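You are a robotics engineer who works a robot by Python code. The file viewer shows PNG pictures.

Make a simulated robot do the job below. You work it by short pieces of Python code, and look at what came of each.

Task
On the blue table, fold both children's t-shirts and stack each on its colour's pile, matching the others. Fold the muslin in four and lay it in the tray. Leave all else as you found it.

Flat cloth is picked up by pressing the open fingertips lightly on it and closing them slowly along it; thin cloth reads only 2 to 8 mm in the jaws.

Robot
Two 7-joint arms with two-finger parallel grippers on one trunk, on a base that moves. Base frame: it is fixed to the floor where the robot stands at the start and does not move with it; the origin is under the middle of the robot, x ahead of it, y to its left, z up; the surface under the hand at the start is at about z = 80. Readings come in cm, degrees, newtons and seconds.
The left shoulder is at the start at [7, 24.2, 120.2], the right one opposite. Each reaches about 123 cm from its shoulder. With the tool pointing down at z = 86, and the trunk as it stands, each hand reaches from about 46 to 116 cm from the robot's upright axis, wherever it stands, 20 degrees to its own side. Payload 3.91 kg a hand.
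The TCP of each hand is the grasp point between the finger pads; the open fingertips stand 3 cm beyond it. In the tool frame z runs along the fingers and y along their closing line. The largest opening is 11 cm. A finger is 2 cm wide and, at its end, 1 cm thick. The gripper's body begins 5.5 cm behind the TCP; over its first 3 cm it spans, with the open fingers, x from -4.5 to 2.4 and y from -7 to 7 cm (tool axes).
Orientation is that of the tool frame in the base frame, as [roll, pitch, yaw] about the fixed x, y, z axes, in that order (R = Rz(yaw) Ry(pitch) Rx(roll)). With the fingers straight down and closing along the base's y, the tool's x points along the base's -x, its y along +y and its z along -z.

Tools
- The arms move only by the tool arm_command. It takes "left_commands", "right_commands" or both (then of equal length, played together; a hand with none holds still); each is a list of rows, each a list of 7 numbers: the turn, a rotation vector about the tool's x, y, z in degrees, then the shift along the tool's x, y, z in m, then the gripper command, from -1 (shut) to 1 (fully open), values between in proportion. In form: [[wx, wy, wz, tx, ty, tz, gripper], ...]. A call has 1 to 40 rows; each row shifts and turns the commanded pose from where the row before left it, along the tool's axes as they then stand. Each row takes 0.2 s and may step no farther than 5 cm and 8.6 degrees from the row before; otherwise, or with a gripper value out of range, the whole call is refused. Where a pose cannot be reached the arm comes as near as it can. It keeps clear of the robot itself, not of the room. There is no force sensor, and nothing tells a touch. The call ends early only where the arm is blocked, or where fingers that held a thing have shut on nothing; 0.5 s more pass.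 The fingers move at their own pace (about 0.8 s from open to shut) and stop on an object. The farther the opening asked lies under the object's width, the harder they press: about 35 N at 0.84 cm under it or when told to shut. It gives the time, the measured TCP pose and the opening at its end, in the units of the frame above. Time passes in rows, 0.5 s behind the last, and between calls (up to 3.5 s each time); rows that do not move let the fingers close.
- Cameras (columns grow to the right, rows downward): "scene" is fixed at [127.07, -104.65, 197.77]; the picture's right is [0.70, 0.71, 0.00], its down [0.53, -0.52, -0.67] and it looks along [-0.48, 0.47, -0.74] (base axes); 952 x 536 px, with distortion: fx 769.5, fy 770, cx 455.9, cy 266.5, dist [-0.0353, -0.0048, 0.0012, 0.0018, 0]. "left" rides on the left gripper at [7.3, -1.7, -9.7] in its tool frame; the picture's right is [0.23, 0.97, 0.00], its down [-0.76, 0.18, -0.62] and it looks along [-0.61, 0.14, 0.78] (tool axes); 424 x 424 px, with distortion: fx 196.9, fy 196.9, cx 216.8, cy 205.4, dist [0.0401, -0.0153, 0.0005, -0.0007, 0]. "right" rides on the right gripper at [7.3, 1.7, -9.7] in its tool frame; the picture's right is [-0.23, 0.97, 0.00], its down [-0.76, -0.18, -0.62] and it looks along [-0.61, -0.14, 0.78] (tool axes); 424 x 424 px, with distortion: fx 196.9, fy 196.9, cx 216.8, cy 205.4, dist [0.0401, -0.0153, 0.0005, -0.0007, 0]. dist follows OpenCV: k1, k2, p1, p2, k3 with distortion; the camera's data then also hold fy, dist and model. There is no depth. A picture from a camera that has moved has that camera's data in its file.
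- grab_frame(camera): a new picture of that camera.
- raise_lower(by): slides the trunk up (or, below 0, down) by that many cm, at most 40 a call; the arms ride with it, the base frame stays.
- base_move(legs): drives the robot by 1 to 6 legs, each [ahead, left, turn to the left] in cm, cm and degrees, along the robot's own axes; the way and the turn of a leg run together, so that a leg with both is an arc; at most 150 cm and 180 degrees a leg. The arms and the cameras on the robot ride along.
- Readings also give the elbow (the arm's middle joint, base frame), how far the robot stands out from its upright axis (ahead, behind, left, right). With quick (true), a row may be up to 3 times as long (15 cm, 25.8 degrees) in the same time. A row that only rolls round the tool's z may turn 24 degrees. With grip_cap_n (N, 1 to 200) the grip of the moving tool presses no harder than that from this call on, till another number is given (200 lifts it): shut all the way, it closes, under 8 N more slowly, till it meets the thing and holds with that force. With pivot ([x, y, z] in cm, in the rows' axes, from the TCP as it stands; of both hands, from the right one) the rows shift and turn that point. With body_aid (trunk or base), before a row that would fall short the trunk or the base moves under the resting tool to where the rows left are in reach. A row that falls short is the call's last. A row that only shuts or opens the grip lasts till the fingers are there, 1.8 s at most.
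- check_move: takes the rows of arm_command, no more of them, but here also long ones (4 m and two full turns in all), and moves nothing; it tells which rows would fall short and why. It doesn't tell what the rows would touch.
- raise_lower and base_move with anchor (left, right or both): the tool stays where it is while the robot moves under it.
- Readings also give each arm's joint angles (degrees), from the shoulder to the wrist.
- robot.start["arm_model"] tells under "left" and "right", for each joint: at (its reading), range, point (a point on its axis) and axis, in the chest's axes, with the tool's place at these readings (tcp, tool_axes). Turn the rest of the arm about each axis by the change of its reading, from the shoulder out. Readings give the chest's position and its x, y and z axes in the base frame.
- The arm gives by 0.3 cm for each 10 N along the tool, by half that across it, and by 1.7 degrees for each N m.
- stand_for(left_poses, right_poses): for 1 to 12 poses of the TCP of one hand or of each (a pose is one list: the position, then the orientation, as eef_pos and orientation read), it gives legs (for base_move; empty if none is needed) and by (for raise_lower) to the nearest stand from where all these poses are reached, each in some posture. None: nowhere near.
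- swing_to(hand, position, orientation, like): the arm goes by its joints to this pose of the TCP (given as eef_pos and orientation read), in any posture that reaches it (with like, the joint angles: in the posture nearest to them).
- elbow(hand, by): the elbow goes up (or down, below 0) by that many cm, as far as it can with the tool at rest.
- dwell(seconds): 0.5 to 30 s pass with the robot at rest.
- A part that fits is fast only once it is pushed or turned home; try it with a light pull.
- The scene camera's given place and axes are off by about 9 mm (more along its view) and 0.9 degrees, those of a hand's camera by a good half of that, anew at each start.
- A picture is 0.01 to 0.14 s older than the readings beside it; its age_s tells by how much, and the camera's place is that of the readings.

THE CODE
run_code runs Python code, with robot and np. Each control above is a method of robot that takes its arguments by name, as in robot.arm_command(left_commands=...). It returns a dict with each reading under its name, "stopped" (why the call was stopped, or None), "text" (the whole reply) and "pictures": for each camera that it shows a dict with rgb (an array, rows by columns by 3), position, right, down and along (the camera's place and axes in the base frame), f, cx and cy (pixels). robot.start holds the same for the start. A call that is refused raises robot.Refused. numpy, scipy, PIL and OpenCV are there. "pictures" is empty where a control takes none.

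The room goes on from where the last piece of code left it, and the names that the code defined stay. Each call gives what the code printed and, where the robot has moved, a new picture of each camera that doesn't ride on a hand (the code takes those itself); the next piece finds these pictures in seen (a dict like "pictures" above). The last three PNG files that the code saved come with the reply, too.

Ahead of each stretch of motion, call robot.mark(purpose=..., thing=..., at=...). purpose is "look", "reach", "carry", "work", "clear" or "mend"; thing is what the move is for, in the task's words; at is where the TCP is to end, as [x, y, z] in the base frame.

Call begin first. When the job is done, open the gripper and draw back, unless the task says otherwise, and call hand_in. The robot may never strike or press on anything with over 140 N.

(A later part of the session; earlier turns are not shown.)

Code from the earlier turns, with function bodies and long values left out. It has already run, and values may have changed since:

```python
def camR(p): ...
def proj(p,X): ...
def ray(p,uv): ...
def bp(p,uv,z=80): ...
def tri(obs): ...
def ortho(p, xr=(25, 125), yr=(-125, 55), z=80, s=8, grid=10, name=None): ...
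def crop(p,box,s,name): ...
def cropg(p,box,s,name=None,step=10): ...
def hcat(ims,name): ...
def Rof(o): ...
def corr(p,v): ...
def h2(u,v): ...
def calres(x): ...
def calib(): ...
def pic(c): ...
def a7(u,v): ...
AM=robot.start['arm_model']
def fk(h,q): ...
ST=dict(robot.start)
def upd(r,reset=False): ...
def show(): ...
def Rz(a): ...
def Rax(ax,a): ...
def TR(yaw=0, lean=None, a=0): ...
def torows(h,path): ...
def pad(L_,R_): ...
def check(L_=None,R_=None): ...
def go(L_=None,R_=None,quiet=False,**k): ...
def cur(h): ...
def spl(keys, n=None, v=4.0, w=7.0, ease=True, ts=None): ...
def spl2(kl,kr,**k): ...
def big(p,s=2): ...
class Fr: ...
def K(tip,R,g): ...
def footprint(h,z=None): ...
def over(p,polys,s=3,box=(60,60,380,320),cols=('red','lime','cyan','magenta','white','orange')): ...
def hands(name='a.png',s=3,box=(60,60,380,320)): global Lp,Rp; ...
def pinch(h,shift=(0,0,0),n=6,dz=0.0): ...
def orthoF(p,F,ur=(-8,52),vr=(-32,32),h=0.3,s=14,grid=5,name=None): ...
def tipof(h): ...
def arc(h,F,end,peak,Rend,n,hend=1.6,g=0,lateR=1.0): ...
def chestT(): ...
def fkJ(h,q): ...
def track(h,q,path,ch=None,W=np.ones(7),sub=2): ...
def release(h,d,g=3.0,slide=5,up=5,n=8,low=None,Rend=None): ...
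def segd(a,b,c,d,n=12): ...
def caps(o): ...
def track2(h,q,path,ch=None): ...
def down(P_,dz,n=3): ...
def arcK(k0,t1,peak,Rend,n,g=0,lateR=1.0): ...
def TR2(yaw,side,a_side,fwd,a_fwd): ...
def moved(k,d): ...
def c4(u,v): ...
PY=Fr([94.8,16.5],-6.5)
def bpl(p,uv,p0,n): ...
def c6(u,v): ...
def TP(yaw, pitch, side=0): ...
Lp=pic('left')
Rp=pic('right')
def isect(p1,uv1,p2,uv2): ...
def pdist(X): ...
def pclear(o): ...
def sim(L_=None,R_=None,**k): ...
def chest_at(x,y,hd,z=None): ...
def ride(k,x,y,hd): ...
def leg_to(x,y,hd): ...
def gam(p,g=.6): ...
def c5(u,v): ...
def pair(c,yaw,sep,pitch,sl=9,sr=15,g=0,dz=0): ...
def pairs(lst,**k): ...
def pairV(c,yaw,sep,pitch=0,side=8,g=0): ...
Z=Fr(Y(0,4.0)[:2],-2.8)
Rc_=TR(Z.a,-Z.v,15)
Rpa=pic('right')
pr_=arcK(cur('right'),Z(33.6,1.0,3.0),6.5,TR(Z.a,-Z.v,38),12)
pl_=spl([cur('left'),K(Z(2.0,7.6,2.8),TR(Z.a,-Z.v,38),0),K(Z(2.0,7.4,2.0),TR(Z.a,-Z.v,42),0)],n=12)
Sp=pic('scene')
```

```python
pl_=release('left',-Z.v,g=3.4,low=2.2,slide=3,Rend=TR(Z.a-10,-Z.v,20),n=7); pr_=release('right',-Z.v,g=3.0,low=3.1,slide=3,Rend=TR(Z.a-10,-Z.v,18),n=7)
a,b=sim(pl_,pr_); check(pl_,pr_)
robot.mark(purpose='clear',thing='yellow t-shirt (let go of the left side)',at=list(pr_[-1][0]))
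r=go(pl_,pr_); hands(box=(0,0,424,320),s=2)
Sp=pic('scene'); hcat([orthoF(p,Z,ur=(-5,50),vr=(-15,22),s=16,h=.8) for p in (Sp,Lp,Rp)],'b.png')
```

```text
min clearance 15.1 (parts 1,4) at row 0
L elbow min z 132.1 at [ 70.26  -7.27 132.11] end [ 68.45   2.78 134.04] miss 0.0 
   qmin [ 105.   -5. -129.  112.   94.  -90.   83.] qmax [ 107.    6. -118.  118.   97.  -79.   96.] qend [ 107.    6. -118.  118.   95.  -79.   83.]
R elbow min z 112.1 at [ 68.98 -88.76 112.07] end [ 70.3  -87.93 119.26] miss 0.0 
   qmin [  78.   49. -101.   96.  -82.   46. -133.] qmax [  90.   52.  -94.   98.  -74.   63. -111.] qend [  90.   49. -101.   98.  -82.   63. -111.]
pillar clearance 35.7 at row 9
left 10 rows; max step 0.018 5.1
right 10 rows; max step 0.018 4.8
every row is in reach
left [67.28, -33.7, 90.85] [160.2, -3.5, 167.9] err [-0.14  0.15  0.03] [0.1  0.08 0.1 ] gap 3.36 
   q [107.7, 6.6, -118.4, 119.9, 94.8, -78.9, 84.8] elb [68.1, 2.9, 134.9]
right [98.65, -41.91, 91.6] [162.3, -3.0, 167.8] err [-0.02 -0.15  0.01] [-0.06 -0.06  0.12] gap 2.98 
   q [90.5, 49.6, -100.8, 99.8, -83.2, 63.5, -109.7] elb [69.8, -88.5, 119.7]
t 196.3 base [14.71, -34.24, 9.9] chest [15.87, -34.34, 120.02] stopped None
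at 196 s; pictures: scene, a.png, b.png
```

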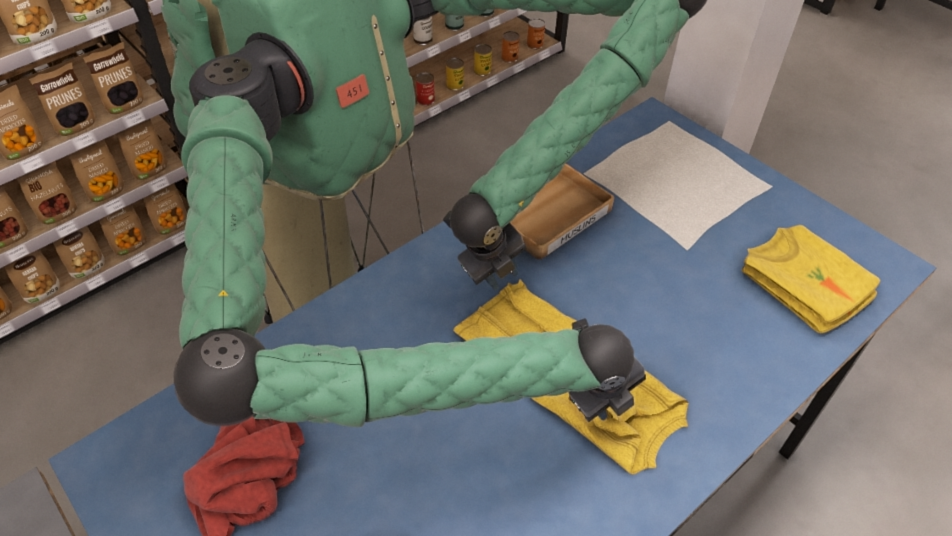

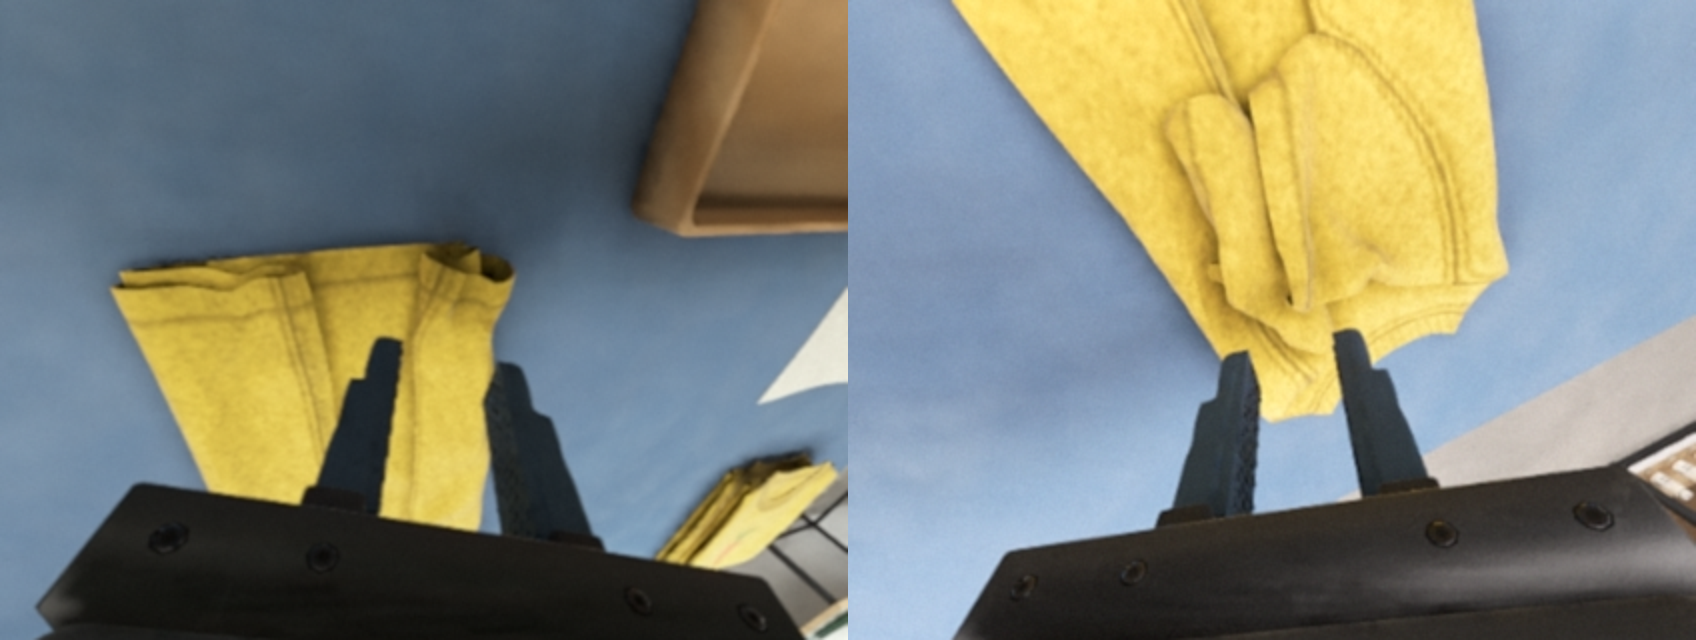

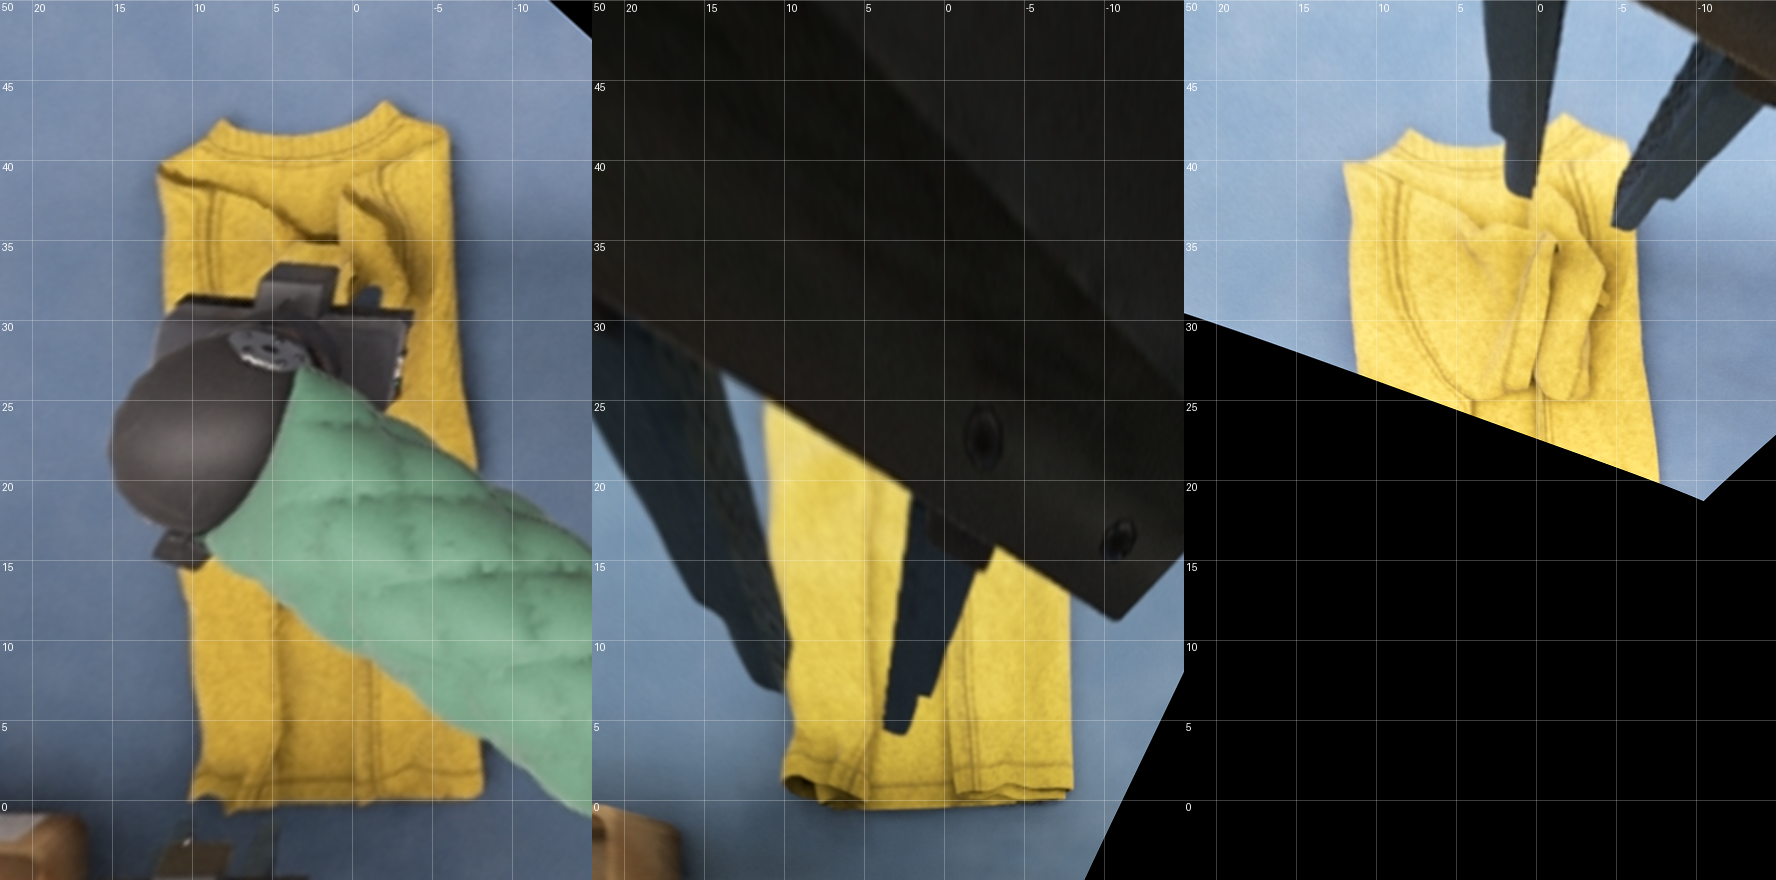

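```python
import inspect
show()
```

```text
left [67.28, -33.7, 90.85] [160.2, -3.5, 167.9] err [-0.14  0.15  0.03] [0.1  0.08 0.1 ] gap 3.36 
   q [107.7, 6.6, -118.4, 119.9, 94.8, -78.9, 84.8] elb [68.1, 2.9, 134.9]
right [98.65, -41.91, 91.6] [162.3, -3.0, 167.8] err [-0.02 -0.15  0.01] [-0.06 -0.06  0.12] gap 2.98 
   q [90.5, 49.6, -100.8, 99.8, -83.2, 63.5, -109.7] elb [69.8, -88.5, 119.7]
t 196.3 base [14.71, -34.24, 9.9] chest [15.87, -34.34, 120.02] stopped None
at 196 s; pictures: none, as the robot has not moved
```

```python
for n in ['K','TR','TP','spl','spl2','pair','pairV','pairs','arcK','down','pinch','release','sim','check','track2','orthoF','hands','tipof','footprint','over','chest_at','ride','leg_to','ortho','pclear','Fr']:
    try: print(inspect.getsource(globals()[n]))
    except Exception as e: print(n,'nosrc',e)
S=pic('scene'); 
im=orthoF(S,Z,ur=(-8,62),vr=(-22,72),h=1,s=10,name='s.png')
hands('a.png',s=2,box=(0,0,424,424))
```

```text
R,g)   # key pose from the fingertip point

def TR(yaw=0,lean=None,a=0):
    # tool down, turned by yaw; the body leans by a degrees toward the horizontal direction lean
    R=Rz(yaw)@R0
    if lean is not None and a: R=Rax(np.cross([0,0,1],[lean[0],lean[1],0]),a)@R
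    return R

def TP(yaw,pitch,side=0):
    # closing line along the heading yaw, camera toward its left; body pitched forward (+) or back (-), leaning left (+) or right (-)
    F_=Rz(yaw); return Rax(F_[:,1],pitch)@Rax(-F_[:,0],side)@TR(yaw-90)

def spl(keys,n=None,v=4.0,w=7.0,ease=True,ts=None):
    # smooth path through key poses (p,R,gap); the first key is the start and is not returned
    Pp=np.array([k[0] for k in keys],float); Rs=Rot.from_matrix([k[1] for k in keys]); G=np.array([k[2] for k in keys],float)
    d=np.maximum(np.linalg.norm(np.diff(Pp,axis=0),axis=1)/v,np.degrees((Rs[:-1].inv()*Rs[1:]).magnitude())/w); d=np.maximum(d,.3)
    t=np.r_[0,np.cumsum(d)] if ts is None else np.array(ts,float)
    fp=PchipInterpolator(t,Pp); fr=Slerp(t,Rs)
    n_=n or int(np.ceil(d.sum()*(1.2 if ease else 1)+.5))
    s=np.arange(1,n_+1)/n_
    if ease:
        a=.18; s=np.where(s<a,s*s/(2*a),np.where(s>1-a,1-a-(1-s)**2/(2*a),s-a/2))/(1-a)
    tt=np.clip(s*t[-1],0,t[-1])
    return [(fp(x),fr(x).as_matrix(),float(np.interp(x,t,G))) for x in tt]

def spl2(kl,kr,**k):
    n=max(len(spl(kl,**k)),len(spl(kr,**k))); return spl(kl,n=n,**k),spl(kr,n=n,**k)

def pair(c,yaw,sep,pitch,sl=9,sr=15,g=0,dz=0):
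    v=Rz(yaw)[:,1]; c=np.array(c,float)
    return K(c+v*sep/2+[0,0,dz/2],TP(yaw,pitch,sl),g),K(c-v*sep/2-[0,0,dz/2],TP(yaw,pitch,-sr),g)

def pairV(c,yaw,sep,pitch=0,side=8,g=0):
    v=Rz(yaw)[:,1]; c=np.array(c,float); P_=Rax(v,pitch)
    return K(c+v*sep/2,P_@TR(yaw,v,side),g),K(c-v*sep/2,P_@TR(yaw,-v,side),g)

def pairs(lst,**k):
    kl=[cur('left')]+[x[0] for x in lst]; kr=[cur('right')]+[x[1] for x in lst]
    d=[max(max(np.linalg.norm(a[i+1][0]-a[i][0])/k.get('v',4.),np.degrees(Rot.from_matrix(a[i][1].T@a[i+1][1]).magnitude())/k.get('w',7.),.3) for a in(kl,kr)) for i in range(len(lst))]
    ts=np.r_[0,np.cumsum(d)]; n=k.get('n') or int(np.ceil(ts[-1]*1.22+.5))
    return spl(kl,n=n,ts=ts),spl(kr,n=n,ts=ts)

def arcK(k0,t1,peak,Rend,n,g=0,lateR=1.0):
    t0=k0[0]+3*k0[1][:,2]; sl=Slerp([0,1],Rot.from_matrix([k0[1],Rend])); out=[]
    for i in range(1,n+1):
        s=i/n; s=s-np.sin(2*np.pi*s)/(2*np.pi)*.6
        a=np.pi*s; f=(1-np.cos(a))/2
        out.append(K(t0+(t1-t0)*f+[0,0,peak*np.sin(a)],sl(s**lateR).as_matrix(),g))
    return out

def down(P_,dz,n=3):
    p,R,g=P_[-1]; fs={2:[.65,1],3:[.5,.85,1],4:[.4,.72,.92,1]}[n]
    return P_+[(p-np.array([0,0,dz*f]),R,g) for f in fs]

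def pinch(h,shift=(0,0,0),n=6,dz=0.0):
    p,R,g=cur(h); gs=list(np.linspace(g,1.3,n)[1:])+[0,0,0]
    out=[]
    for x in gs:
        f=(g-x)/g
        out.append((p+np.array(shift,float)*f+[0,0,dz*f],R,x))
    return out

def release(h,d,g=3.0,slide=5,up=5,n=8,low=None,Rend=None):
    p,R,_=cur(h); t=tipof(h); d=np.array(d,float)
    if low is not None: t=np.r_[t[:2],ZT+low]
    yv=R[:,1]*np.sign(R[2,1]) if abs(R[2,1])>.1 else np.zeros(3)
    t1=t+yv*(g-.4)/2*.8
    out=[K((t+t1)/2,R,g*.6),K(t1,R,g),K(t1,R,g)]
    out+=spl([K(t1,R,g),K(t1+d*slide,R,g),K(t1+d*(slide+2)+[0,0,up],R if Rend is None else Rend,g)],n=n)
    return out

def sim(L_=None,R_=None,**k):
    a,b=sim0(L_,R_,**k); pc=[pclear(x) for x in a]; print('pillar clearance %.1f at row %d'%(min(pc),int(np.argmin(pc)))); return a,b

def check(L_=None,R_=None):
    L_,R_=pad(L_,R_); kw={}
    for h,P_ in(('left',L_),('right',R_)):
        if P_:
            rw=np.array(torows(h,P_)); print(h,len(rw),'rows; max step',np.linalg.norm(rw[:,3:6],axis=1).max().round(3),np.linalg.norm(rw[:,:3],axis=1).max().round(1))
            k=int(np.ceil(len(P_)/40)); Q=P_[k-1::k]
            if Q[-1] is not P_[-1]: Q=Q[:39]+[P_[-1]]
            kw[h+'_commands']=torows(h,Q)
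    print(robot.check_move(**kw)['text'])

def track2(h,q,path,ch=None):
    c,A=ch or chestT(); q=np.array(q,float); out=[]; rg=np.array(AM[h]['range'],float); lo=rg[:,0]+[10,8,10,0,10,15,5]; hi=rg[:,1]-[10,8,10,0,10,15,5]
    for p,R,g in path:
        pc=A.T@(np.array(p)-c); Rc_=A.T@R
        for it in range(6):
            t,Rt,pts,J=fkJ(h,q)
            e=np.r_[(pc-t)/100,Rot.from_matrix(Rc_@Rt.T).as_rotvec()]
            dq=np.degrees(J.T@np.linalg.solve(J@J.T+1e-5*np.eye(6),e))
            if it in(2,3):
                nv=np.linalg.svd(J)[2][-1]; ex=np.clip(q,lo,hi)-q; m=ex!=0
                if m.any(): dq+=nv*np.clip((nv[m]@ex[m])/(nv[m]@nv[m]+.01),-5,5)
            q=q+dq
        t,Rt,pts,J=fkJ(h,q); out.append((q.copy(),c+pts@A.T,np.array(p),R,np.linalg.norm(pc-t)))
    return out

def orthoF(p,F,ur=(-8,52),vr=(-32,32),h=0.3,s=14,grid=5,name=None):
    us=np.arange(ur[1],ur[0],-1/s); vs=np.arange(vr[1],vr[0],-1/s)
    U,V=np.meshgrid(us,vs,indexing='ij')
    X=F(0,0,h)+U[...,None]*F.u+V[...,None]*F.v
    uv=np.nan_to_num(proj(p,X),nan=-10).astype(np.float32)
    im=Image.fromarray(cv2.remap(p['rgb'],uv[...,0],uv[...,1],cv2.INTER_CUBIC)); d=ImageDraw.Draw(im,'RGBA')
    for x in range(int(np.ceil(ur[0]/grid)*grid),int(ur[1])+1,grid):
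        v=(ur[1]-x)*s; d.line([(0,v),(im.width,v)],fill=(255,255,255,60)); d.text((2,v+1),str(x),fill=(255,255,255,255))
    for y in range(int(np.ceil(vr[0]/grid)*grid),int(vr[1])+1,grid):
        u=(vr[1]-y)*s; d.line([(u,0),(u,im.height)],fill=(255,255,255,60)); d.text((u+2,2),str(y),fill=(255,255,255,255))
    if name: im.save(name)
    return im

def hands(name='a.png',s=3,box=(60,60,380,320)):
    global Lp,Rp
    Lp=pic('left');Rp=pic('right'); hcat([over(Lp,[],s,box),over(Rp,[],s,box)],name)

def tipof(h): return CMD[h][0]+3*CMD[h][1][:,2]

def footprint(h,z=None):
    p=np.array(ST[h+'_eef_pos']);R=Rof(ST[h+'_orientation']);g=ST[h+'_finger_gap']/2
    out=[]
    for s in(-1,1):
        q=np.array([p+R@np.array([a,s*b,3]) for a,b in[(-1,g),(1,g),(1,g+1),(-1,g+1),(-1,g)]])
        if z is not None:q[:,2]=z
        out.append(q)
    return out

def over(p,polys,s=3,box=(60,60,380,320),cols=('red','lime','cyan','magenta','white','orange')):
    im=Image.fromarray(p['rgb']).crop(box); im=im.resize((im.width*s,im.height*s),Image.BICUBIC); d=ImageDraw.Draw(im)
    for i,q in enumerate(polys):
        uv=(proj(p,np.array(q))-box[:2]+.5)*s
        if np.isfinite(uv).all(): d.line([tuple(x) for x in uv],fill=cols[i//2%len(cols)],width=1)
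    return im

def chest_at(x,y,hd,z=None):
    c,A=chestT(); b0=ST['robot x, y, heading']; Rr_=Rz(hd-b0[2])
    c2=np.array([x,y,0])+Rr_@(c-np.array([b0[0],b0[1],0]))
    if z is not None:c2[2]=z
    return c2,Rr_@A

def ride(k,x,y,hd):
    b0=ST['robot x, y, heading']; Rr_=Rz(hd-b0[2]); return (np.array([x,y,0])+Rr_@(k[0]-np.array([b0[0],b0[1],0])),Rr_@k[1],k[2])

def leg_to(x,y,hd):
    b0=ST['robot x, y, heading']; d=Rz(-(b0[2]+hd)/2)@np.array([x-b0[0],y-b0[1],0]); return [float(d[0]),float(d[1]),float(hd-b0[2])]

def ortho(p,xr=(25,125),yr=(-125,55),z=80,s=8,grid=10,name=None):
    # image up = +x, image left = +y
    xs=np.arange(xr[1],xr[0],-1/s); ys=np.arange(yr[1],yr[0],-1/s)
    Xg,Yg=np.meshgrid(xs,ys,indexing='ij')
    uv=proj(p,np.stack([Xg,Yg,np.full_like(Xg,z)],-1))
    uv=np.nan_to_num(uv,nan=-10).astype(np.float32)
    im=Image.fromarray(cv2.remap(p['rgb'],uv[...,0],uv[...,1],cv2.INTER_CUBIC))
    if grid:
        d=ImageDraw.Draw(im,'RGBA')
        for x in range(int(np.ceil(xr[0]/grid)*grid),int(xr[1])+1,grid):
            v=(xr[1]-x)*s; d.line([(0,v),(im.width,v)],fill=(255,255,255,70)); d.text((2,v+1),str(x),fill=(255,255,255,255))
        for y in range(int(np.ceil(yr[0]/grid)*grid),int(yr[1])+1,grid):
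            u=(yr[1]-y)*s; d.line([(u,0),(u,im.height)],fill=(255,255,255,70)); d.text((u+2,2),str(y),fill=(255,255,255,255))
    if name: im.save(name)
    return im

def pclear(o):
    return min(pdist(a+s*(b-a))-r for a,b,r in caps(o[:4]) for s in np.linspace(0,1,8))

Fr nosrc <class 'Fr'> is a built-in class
at 196 s; pictures: s.png, a.png
```

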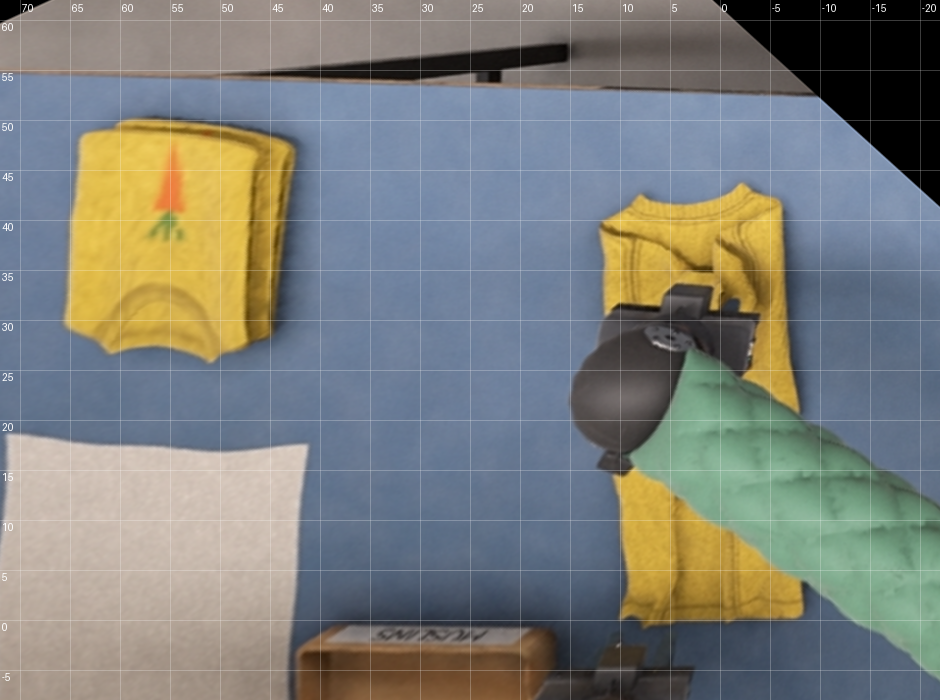

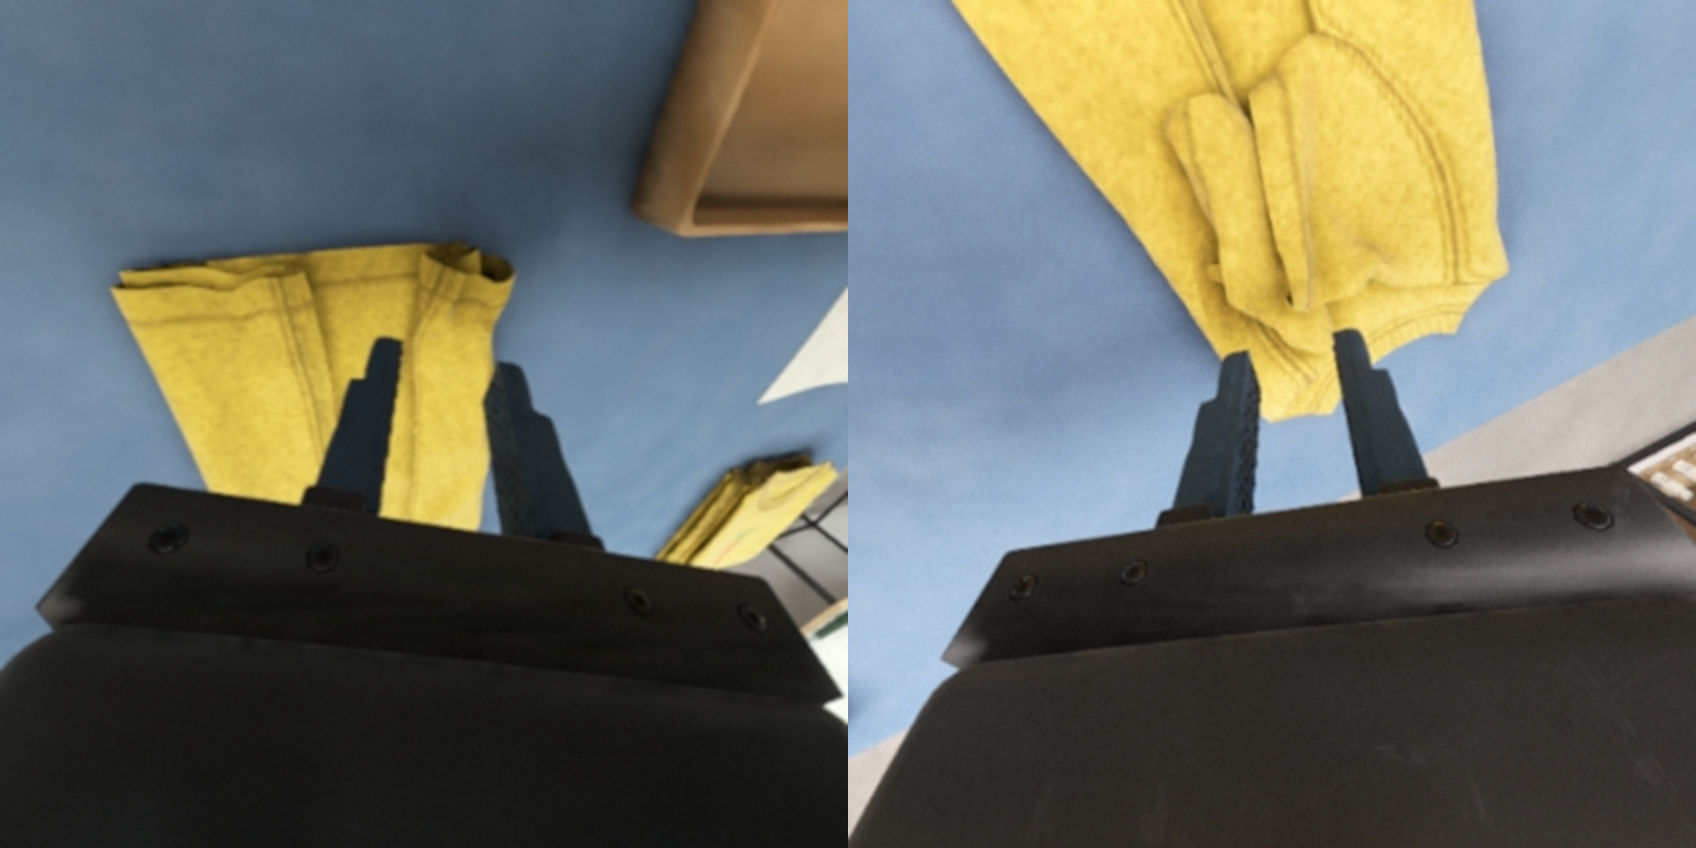

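```python
import linecache
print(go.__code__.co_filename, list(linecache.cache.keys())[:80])
orthoF(S,Z,ur=(28,50),vr=(-12,18),h=0.8,s=30,grid=2,name='s.png')
```

```text
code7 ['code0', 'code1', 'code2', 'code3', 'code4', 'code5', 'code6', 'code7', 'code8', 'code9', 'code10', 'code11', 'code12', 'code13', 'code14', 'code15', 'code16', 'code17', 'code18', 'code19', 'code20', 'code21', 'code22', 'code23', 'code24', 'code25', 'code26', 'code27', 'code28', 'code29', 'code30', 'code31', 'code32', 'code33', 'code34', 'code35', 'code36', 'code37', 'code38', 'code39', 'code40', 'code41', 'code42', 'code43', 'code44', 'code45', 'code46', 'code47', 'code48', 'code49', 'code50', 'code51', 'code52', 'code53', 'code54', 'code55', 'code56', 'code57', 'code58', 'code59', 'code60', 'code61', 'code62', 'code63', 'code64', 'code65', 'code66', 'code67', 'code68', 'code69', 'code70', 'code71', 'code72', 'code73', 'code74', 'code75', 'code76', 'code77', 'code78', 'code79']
at 196 s; pictures: s.png
```

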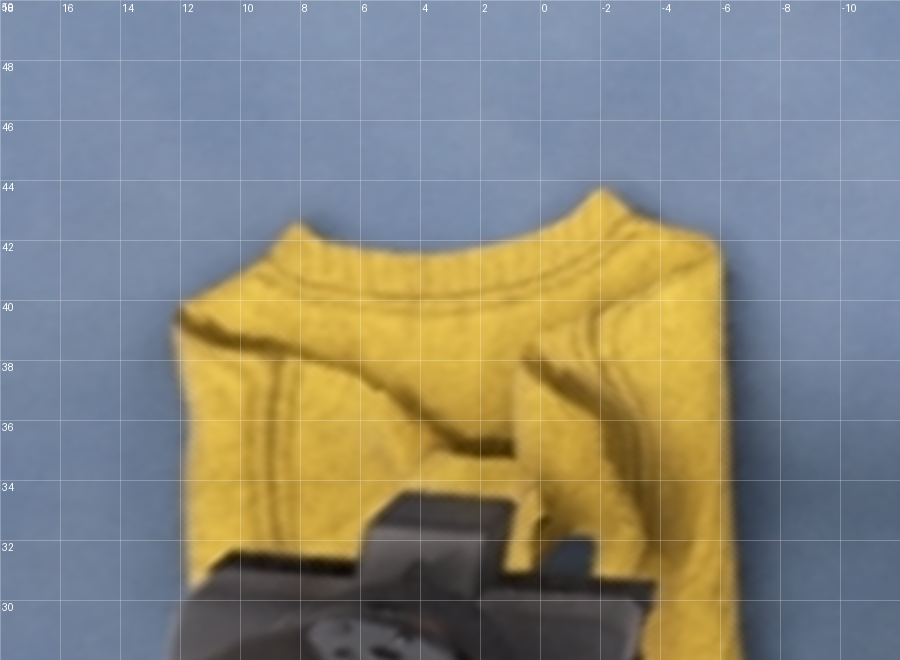

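```python
yc=3.8; ye=-1.3
RL=TP(yc,3,9); RR=TP(yc,3,-15)
kl=[cur('left'),K(Z(18,12,11),TP(40,0,2),3.4),K(Z(36,10.5,7),RL,3.4),K(Z(39,9.5,3.2),RL,3.4)]
kr=[cur('right'),K(Z(37,-5,10),TP(40,3,-18),3.4),K(Z(40.2,-4.4,7),RR,3.4),K(Z(40.6,-3.9,3.2),RR,3.4)]
pl_,pr_=spl2(kl,kr); a,b=sim(pl_,pr_); check(pl_,pr_)
for pe in (-40,-33):
    al=arcK(K(Z(37.4,9.3,0),RL,0),Z(3.9,7.6,2.8),14,TP(ye,pe,9),20,lateR=1.3)
    ar=arcK(K(Z(39,-4.1,0),RR,0),Z(4.2,-5.8,2.8),14,TP(ye,pe,-15),20,lateR=1.3)
    ex=lambda P_,s:P_+spl([P_[-1],K(P_[-1][0]+3*P_[-1][1][:,2]-5.5*Z.u,P_[-1][1],3),K(P_[-1][0]+3*P_[-1][1][:,2]-7.5*Z.u+[0,0,4],TP(ye,-14,s),3)],n=6)
    a2,b2=sim(ex(al,9),ex(ar,-15),ql=a[-1][0],qr=b[-1][0])
```

```text
min clearance 3.3 (parts 2,4) at row 15
L elbow min z 118.2 at [ 69.24   6.76 118.22] end [ 69.24   6.76 118.22] miss 0.0 
   qmin [  89.    7. -119.   67.   92.  -79.  -43.] qmax [ 108.   24. -107.  119.  105.  -67.   82.] qend [  89.   11. -107.   67.  105.  -69.  -43.]
R elbow min z 118.8 at [ 73.84 -81.97 118.82] end [ 73.84 -81.97 118.82] miss 0.0 
   qmin [  90.   41. -107.   82.  -82.   64. -110.] qmax [  92.   49. -101.   98.  -69.   79.  -47.] qend [  90.   41. -107.   82.  -74.   65.  -48.]
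pillar clearance 20.8 at row 7
left 16 rows; max step 0.037 6.7
right 16 rows; max step 0.023 6.5
every row is in reach
min clearance 3.2 (parts 2,4) at row 25
L elbow min z 117.4 at [ 68.94   7.6  117.38] end [ 61.87  21.1  127.49] miss 0.0 
   qmin [  88.   12. -124.   70.   23.  -77.  -41.] qmax [ 106.   28. -108.  141.  103.  -59.   29.] qend [ 101.   27. -118.  138.   62.  -62.   16.]
R elbow min z 103.0 at [ 58.07 -96.91 103.03] end [ 60.16 -97.13 108.49] miss 0.0 
   qmin [  56.   42. -118.   84. -170.   60.  -47.] qmax [103.  61. -88. 151. -76.  83.  19.] qend [  66.   61.  -88.  150. -128.   78.    9.]
pillar clearance 17.8 at row 25
min clearance 3.2 (parts 2,4) at row 25
L elbow min z 117.4 at [ 68.95   7.59 117.37] end [ 61.83  21.23 127.21] miss 0.0 
   qmin [  88.   12. -122.   70.   31.  -72.  -41.] qmax [ 106.   28. -107.  140.  103.  -59.   26.] qend [ 100.   28. -118.  138.   62.  -62.   15.]
R elbow min z 106.6 at [ 60.55 -96.19 106.58] end [ 61.15 -96.92 111.04] miss 0.0 
   qmin [  65.   42. -119.   84. -160.   61.  -47.] qmax [103.  61. -95. 150. -76.  80.  21.] qend [  73.   61.  -95.  150. -128.   75.   11.]
pillar clearance 17.7 at row 25
at 196 s; pictures: scene
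```

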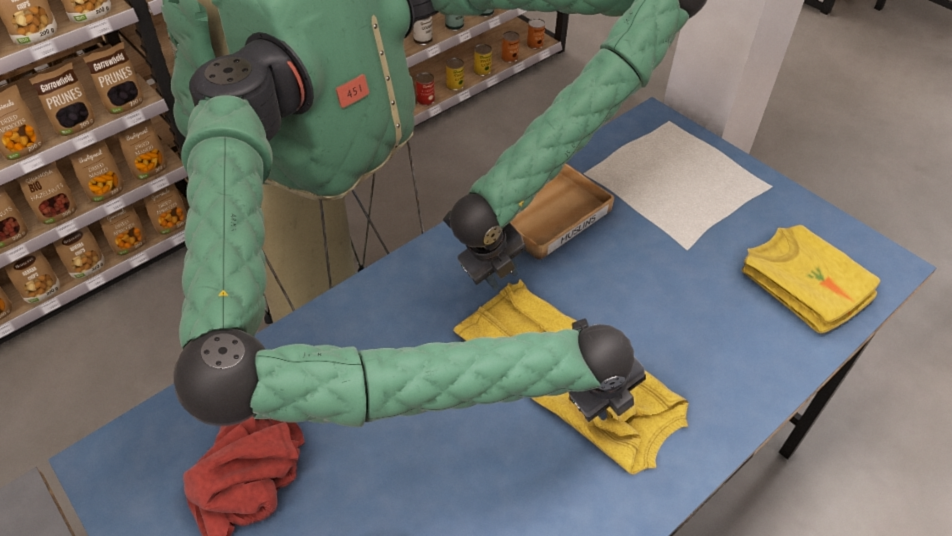

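```python
b0=ST['robot x, y, heading']
for zc in (128,132):
    print('=====',zc); ch=chest_at(*b0,z=zc); dz=np.array([0,0,zc-120.0])
    upk=lambda k:(k[0]+dz,k[1],k[2])
    kl=[upk(cur('left')),K(Z(20,12,14),TP(40,0,2),3.4),K(Z(36,10.5,7.5),RL,3.4),K(Z(39,9.5,3.2),RL,3.4)]
    kr=[upk(cur('right')),K(Z(37,-5,13),TP(40,3,-18),3.4),K(Z(40.2,-4.4,7.5),RR,3.4),K(Z(40.6,-3.9,3.2),RR,3.4)]
    pl_,pr_=spl2(kl,kr); a,b=sim(pl_,pr_,ch=ch)
    pe=-38
    al=arcK(K(Z(37.4,9.3,0),RL,0),Z(3.9,7.6,2.8),14,TP(ye,pe,9),20,lateR=1.3)
    ar=arcK(K(Z(39,-4.1,0),RR,0),Z(4.2,-5.8,2.8),14,TP(ye,pe,-15),20,lateR=1.3)
    al=ex(al,9);ar=ex(ar,-15)
    a2,b2=sim(al,ar,ql=a[-1][0],qr=b[-1][0],ch=ch)
    seq=[pair(Z(18,1,6),ye,13.5,3),pair([101,-10,95],-5,13.5,20),pair([101,15.5,95],-6.5,13.5,20),pair(PY(19,0,6),-6.5,13.5,30)]
    l3=spl([al[-1]]+[s[0] for s in seq],n=24); r3=spl([ar[-1]]+[s[1] for s in seq],n=24)
    a3,b3=sim(l3,r3,ql=a2[-1][0],qr=b2[-1][0],ch=ch)
print(AM['right']['range'],AM['left']['range'])
```

```text
===== 128
min clearance 3.3 (parts 2,4) at row 15
L elbow min z 121.8 at [ 69.36   5.15 121.78] end [ 69.36   5.15 121.78] miss 0.0 
   qmin [  85.    7. -119.   63.   90.  -78.  -45.] qmax [ 107.   22. -109.  118.  103.  -64.   82.] qend [  85.    9. -109.   63.  103.  -65.  -45.]
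R elbow min z 122.8 at [ 74.31 -80.5  122.8 ] end [ 74.31 -80.5  122.8 ] miss 0.0 
   qmin [  85.   40. -108.   79.  -82.   60. -110.] qmax [  90.   49. -101.   98.  -70.   76.  -49.] qend [  85.   40. -108.   79.  -76.   60.  -50.]
pillar clearance 22.1 at row 7
min clearance 3.2 (parts 2,4) at row 25
L elbow min z 120.9 at [ 69.04   5.87 120.91] end [ 63.18  19.99 129.56] miss 0.0 
   qmin [  84.   10. -127.   65.   16.  -75.  -44.] qmax [ 101.   26. -110.  136.  102.  -55.   29.] qend [  94.   26. -123.  135.   52.  -61.   18.]
R elbow min z 102.9 at [ 51.98 -97.07 102.89] end [ 54.98 -97.25 106.79] miss 0.0 
   qmin [  36.   40. -118.   81. -177.   55.  -49.] qmax [ 97.  60. -76. 146. -77.  79.  18.] qend [  44.   60.  -76.  145. -139.   79.    2.]
pillar clearance 18.8 at row 25
min clearance -5.6 (parts 2,4) at row 21
L elbow min z 75.7 at [ 30.56 -13.38  75.66] end [ 30.56 -13.38  75.66] miss 192.8 
   qmin [   87. -1446.  -260. -3449.    53.  -131. -2031.] qmax [3053.   30. 1394.  672. 1716. 1524.  247.] qend [ 2897. -1446.  1272. -3426.  1097.  1524. -2031.]
R elbow min z 79.2 at [ 48.78 -52.43  79.15] end [ 70.94 -30.62 113.23] miss 53.1 
   qmin [-1539.  -173. -1743.   -29.  -138.    74. -1130.] qmax [ 79.  60. -69. 721. 482. 462. 321.] qend [-1363.   -21. -1293.   721.   412.   450. -1130.]
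pillar clearance 15.9 at row 17
===== 132
min clearance 3.3 (parts 2,4) at row 15
L elbow min z 123.6 at [ 69.33   4.05 123.55] end [ 69.33   4.05 123.55] miss 0.0 
   qmin [  82.    7. -120.   60.   88.  -78.  -47.] qmax [ 107.   21. -110.  118.  103.  -61.   82.] qend [  82.    8. -110.   60.  103.  -63.  -47.]
R elbow min z 124.7 at [ 74.48 -79.56 124.66] end [ 74.48 -79.56 124.66] miss 0.0 
   qmin [  82.   38. -108.   76.  -82.   58. -110.] qmax [  90.   49. -101.   98.  -71.   73.  -50.] qend [  82.   38. -108.   76.  -76.   58.  -51.]
pillar clearance 22.8 at row 7
min clearance 3.2 (parts 2,4) at row 25
L elbow min z 122.2 at [ 62.98  18.61 122.16] end [ 63.63  19.27 130.86] miss 0.0 
   qmin [  81.    9. -129.   63.   12.  -74.  -45.] qmax [  99.   25. -111.  133.  102.  -52.   29.] qend [  91.   25. -125.  132.   48.  -59.   19.]
R elbow min z 101.5 at [ 45.69 -96.92 101.5 ] end [ 51.85 -97.06 106.75] miss 0.0 
   qmin [  20.   39. -118.   78. -181.   53.  -50.] qmax [ 95.  59. -68. 143. -78.  78.  15.] qend [  34.   58.  -70.  143. -143.   78.   -2.]
pillar clearance 19.5 at row 25
min clearance -4.5 (parts 2,2) at row 20
L elbow min z 119.0 at [ 67.34   7.58 119.  ] end [ 66.76  13.26 134.79] miss 183.9 
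   qmin [   82.    13.  -676. -1394.    49. -2245. -1044.] qmax [1454.  496. -115.  132.  182.  -48.   18.] qend [  817.   376.  -154. -1394.   156. -2245.  -461.]
R elbow min z 95.0 at [ -2.54 -84.39  95.04] end [ 13.02 -15.12 164.28] miss 148.2 
   qmin [   34.   -75.   -70.  -104. -1958.    75.   -45.] qmax [2526. 2902. 1410. 2444. 1199. 3790. 4993.] qend [ 2526.  2756.   960.  2386. -1958.  3790.  4616.]
pillar clearance 12.4 at row 21
[[-66.0, 170.0], [-23.0, 147.0], [-147.0, 147.0], [2.0, 144.0], [-164.0, 164.0], [-115.0, 115.0], [-172.0, 172.0]] [[-66.0, 170.0], [-23.0, 147.0], [-147.0, 147.0], [2.0, 144.0], [-164.0, 164.0], [-115.0, 115.0], [-172.0, 172.0]]
at 196 s; pictures: none, as the robot has not moved
```

```python
kl=[cur('left'),K(Z(18,12,11),TP(40,0,2),3.4),K(Z(36,10.5,7),RL,3.4),K(Z(39,9.5,3.2),RL,3.4)]
kr=[cur('right'),K(Z(37,-5,10),TP(40,3,-18),3.4),K(Z(40.2,-4.4,7),RR,3.4),K(Z(40.6,-3.9,3.2),RR,3.4)]
pl_,pr_=spl2(kl,kr); a,b=sim(pl_,pr_)
for du in (7,):
    pe=-38
    l0=spl([pl_[-1],K(Z(37.4+du,9.3,1),RL,0)],n=4); r0=spl([pr_[-1],K(Z(39+du,-4.1,1),RR,0)],n=4)
    al=arcK(l0[-1],Z(3.9+du,7.6,2.8),14,TP(ye,pe,9),20,lateR=1.3)
    ar=arcK(r0[-1],Z(4.2+du,-5.8,2.8),14,TP(ye,pe,-15),20,lateR=1.3)
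    al=l0+ex(al,9);ar=r0+ex(ar,-15)
    a2,b2=sim(al,ar,ql=a[-1][0],qr=b[-1][0])
    seq=[pair(Z(18+du,1,6),ye,13.5,-5),pair([101,-10,95],-5,13.5,-5),pair([101,15.5,95],-6.5,13.5,-5),pair(PY(19,0,5),-6.5,13.5,-8)]
    l3=spl([al[-1]]+[s[0] for s in seq],n=24); r3=spl([ar[-1]]+[s[1] for s in seq],n=24)
    a3,b3=sim(l3,r3,ql=a2[-1][0],qr=b2[-1][0])
```

```text
min clearance 3.3 (parts 2,4) at row 15
L elbow min z 118.2 at [ 69.24   6.76 118.22] end [ 69.24   6.76 118.22] miss 0.0 
   qmin [  89.    7. -119.   67.   92.  -79.  -43.] qmax [ 108.   24. -107.  119.  105.  -67.   82.] qend [  89.   11. -107.   67.  105.  -69.  -43.]
R elbow min z 118.8 at [ 73.84 -81.97 118.82] end [ 73.84 -81.97 118.82] miss 0.0 
   qmin [  90.   41. -107.   82.  -82.   64. -110.] qmax [  92.   49. -101.   98.  -69.   79.  -47.] qend [  90.   41. -107.   82.  -74.   65.  -48.]
pillar clearance 20.8 at row 7
min clearance 3.2 (parts 2,4) at row 29
L elbow min z 115.4 at [ 70.47   1.07 115.37] end [ 62.08  20.46 128.7 ] miss 0.0 
   qmin [  86.    5. -122.   52.   29.  -71.  -51.] qmax [ 105.   27. -106.  134.  106.  -57.   23.] qend [ 102.   27. -118.  130.   67.  -58.    8.]
R elbow min z 105.3 at [ 58.83 -97.19 105.31] end [ 60.22 -97.45 109.9 ] miss 0.0 
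   qmin [  60.   37. -118.   71. -161.   59.  -55.] qmax [103.  62. -87. 145. -72.  76.  16.] qend [  69.   62.  -87.  142. -123.   74.    2.]
pillar clearance 18.5 at row 27
min clearance 3.2 (parts 2,4) at row 13
L elbow min z 116.5 at [ 63.03  20.04 116.51] end [ 63.03  20.04 116.51] miss 0.0 
   qmin [  87.   19. -118.   36.   68.  -74. -101.] qmax [ 102.   44. -107.  129.  114.  -55.    7.] qend [  87.   26. -107.   36.  114.  -71. -101.]
R elbow min z 110.0 at [ 60.23 -97.47 109.99] end [ 73.22 -31.92 111.42] miss 0.0 
   qmin [  69.  -14.  -86.   24. -122.   68.  -38.] qmax [ 84.  62. -82. 142. -98.  78.   1.] qend [  80.  -14.  -83.   24. -100.   68.  -38.]
pillar clearance 7.0 at row 17
at 196 s; pictures: none, as the robot has not moved
```

```python
robot.mark(purpose='reach',thing='yellow t-shirt (both shoulders)',at=list(pl_[-1][0]))
r=go(pl_,pr_); Lp=pic('left');Rp=pic('right')
hcat([over(Lp,footprint('left',80.4)+footprint('left')),over(Rp,footprint('right',80.4)+footprint('right'))],'a.png')
hcat([orthoF(p,Z,ur=(28,50),vr=(-12,18),h=0.8,s=26,grid=2) for p in (Lp,Rp)],'b.png')
```

```text
left [104.66, -27.85, 86.19] [-176.9, 9.1, 94.3] err [-0.19  0.1   0.03] [-0.12  0.05  0.02] gap 3.36 
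   q [89.9, 12.2, -106.6, 70.1, 103.9, -68.9, -41.5] elb [68.7, 8.1, 119.1]
right [105.86, -42.78, 86.17] [-176.9, -15.2, 93.0] err [-0.02 -0.12  0.08] [0.22 0.01 0.  ] gap 3.29 
   q [90.5, 42.6, -106.7, 84.6, -75.0, 64.4, -46.5] elb [73.2, -82.9, 119.6]
t 200.1 base [14.71, -34.24, 9.9] chest [16.07, -34.23, 120.19] stopped None
at 200 s; pictures: scene, a.png, b.png
```

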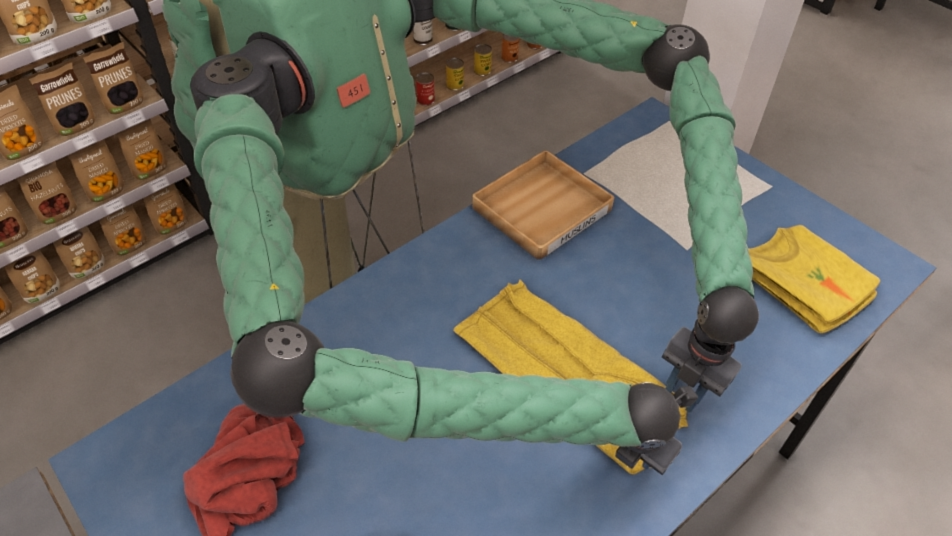

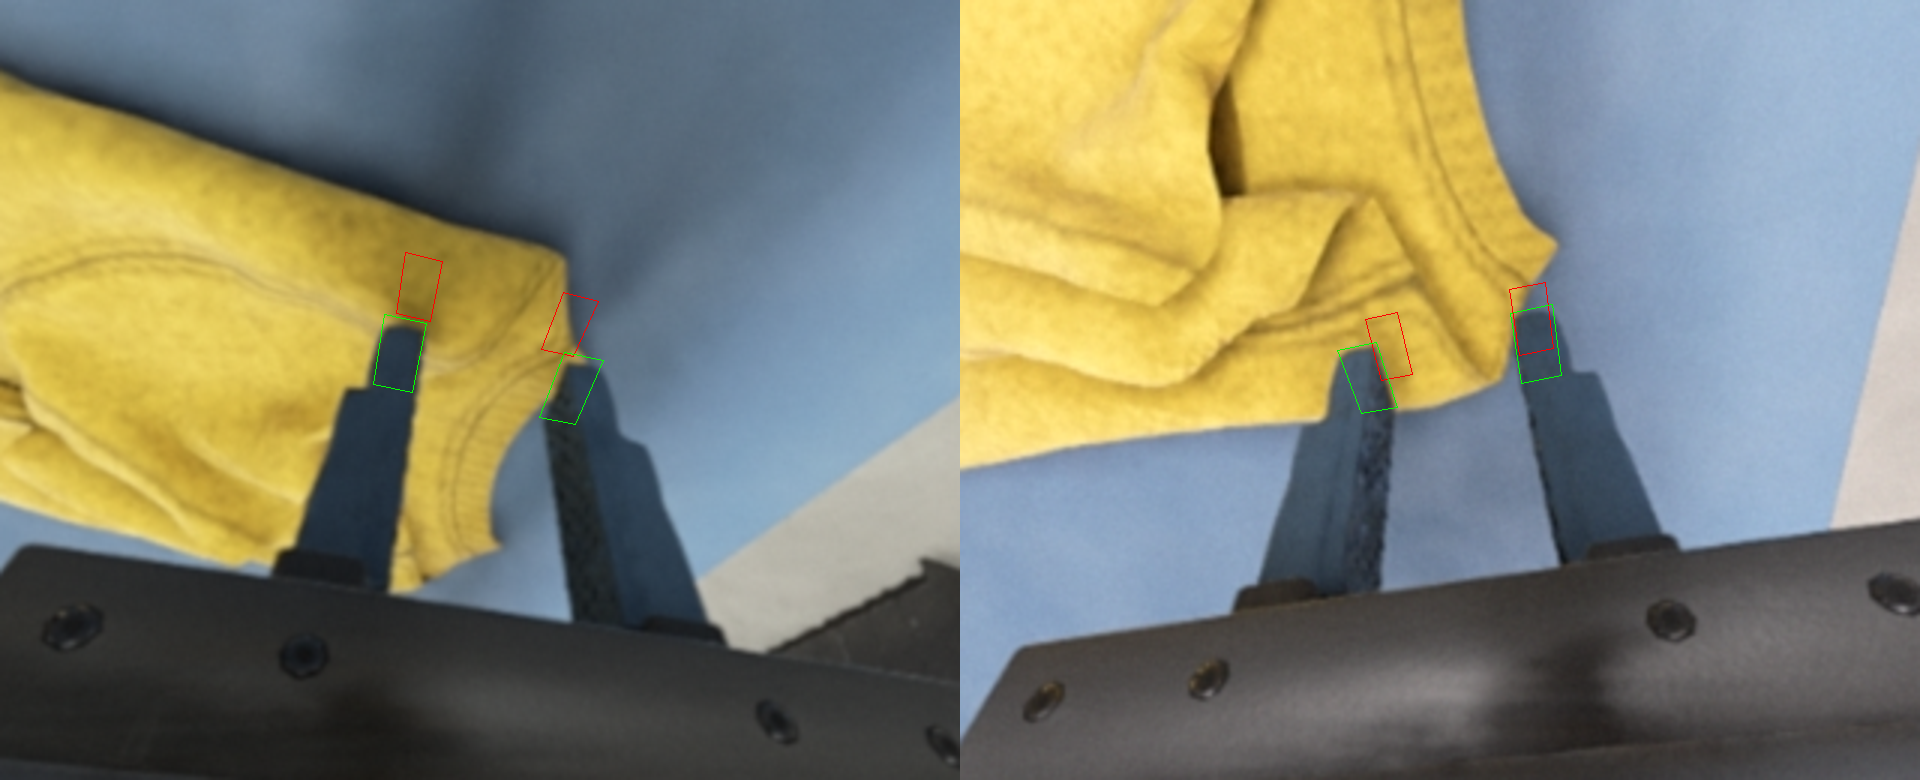

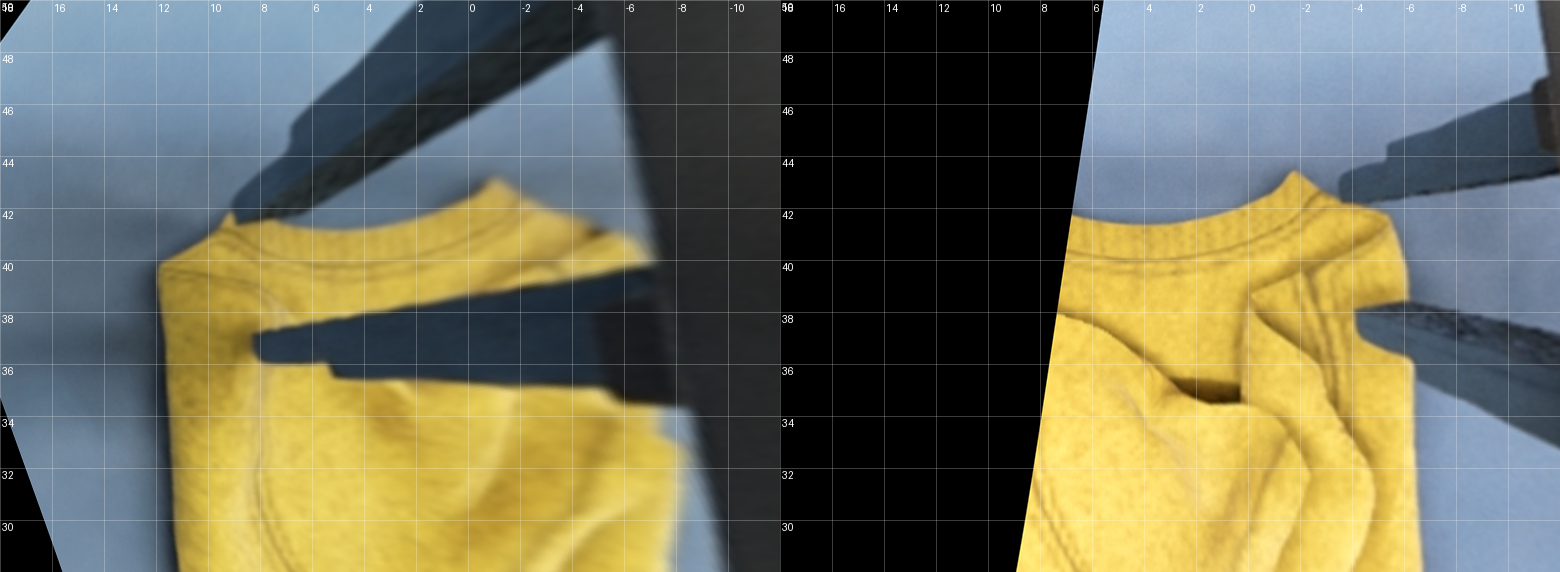

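```python
uc=Rz(yc)[:,0]
pl_,pr_=spl2([cur('left'),K(Z(39.0,9.7,.1),RL,3.4)],[cur('right'),K(Z(40.5,-3.7,.15),RR,3.4)],v=1.0)
r=go(pl_,pr_)
r=go(pinch('left',-1.6*uc,n=5),pinch('right',-1.6*uc,n=5)); hands()
Sp=pic('scene'); orthoF(Sp,Z,name='b.png',vr=(-20,22)); print(Z.inv(tipof('left')),Z.inv(tipof('right')))
```

```text
left [104.72, -27.6, 83.34] [-176.8, 9.1, 94.4] err [-0.14  0.15  0.28] [-0.12  0.15  0.1 ] gap 3.36 
   q [87.7, 11.8, -106.5, 68.6, 102.7, -68.1, -42.3] elb [68.8, 7.7, 117.1]
right [105.8, -42.55, 83.35] [-176.8, -15.2, 93.0] err [ 0.01 -0.1   0.31] [0.22 0.1  0.03] gap 3.31 
   q [88.4, 41.8, -106.8, 83.3, -75.7, 63.0, -47.1] elb [73.5, -82.3, 118.0]
t 201.5 base [14.71, -34.24, 9.9] chest [15.93, -34.22, 120.22] stopped None
left [103.25, -27.68, 83.4] [-176.9, 8.9, 94.4] err [-0.02  0.18  0.34] [0.08 0.07 0.12] gap 0.7 
   q [89.0, 12.8, -107.8, 71.9, 102.8, -67.1, -40.2] elb [68.5, 8.6, 117.8]
right [104.29, -42.65, 83.42] [-176.9, -15.2, 92.9] err [ 0.1  -0.09  0.38] [ 0.22  0.01 -0.1 ] gap 0.44 
   q [88.9, 43.1, -107.0, 86.2, -76.6, 62.6, -45.3] elb [73.0, -83.4, 118.0]
t 203.0 base [14.72, -34.24, 9.9] chest [15.94, -34.21, 119.82] stopped None
[37.41  9.52] [38.91 -3.88]
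at 203 s; pictures: scene, a.png, b.png
```

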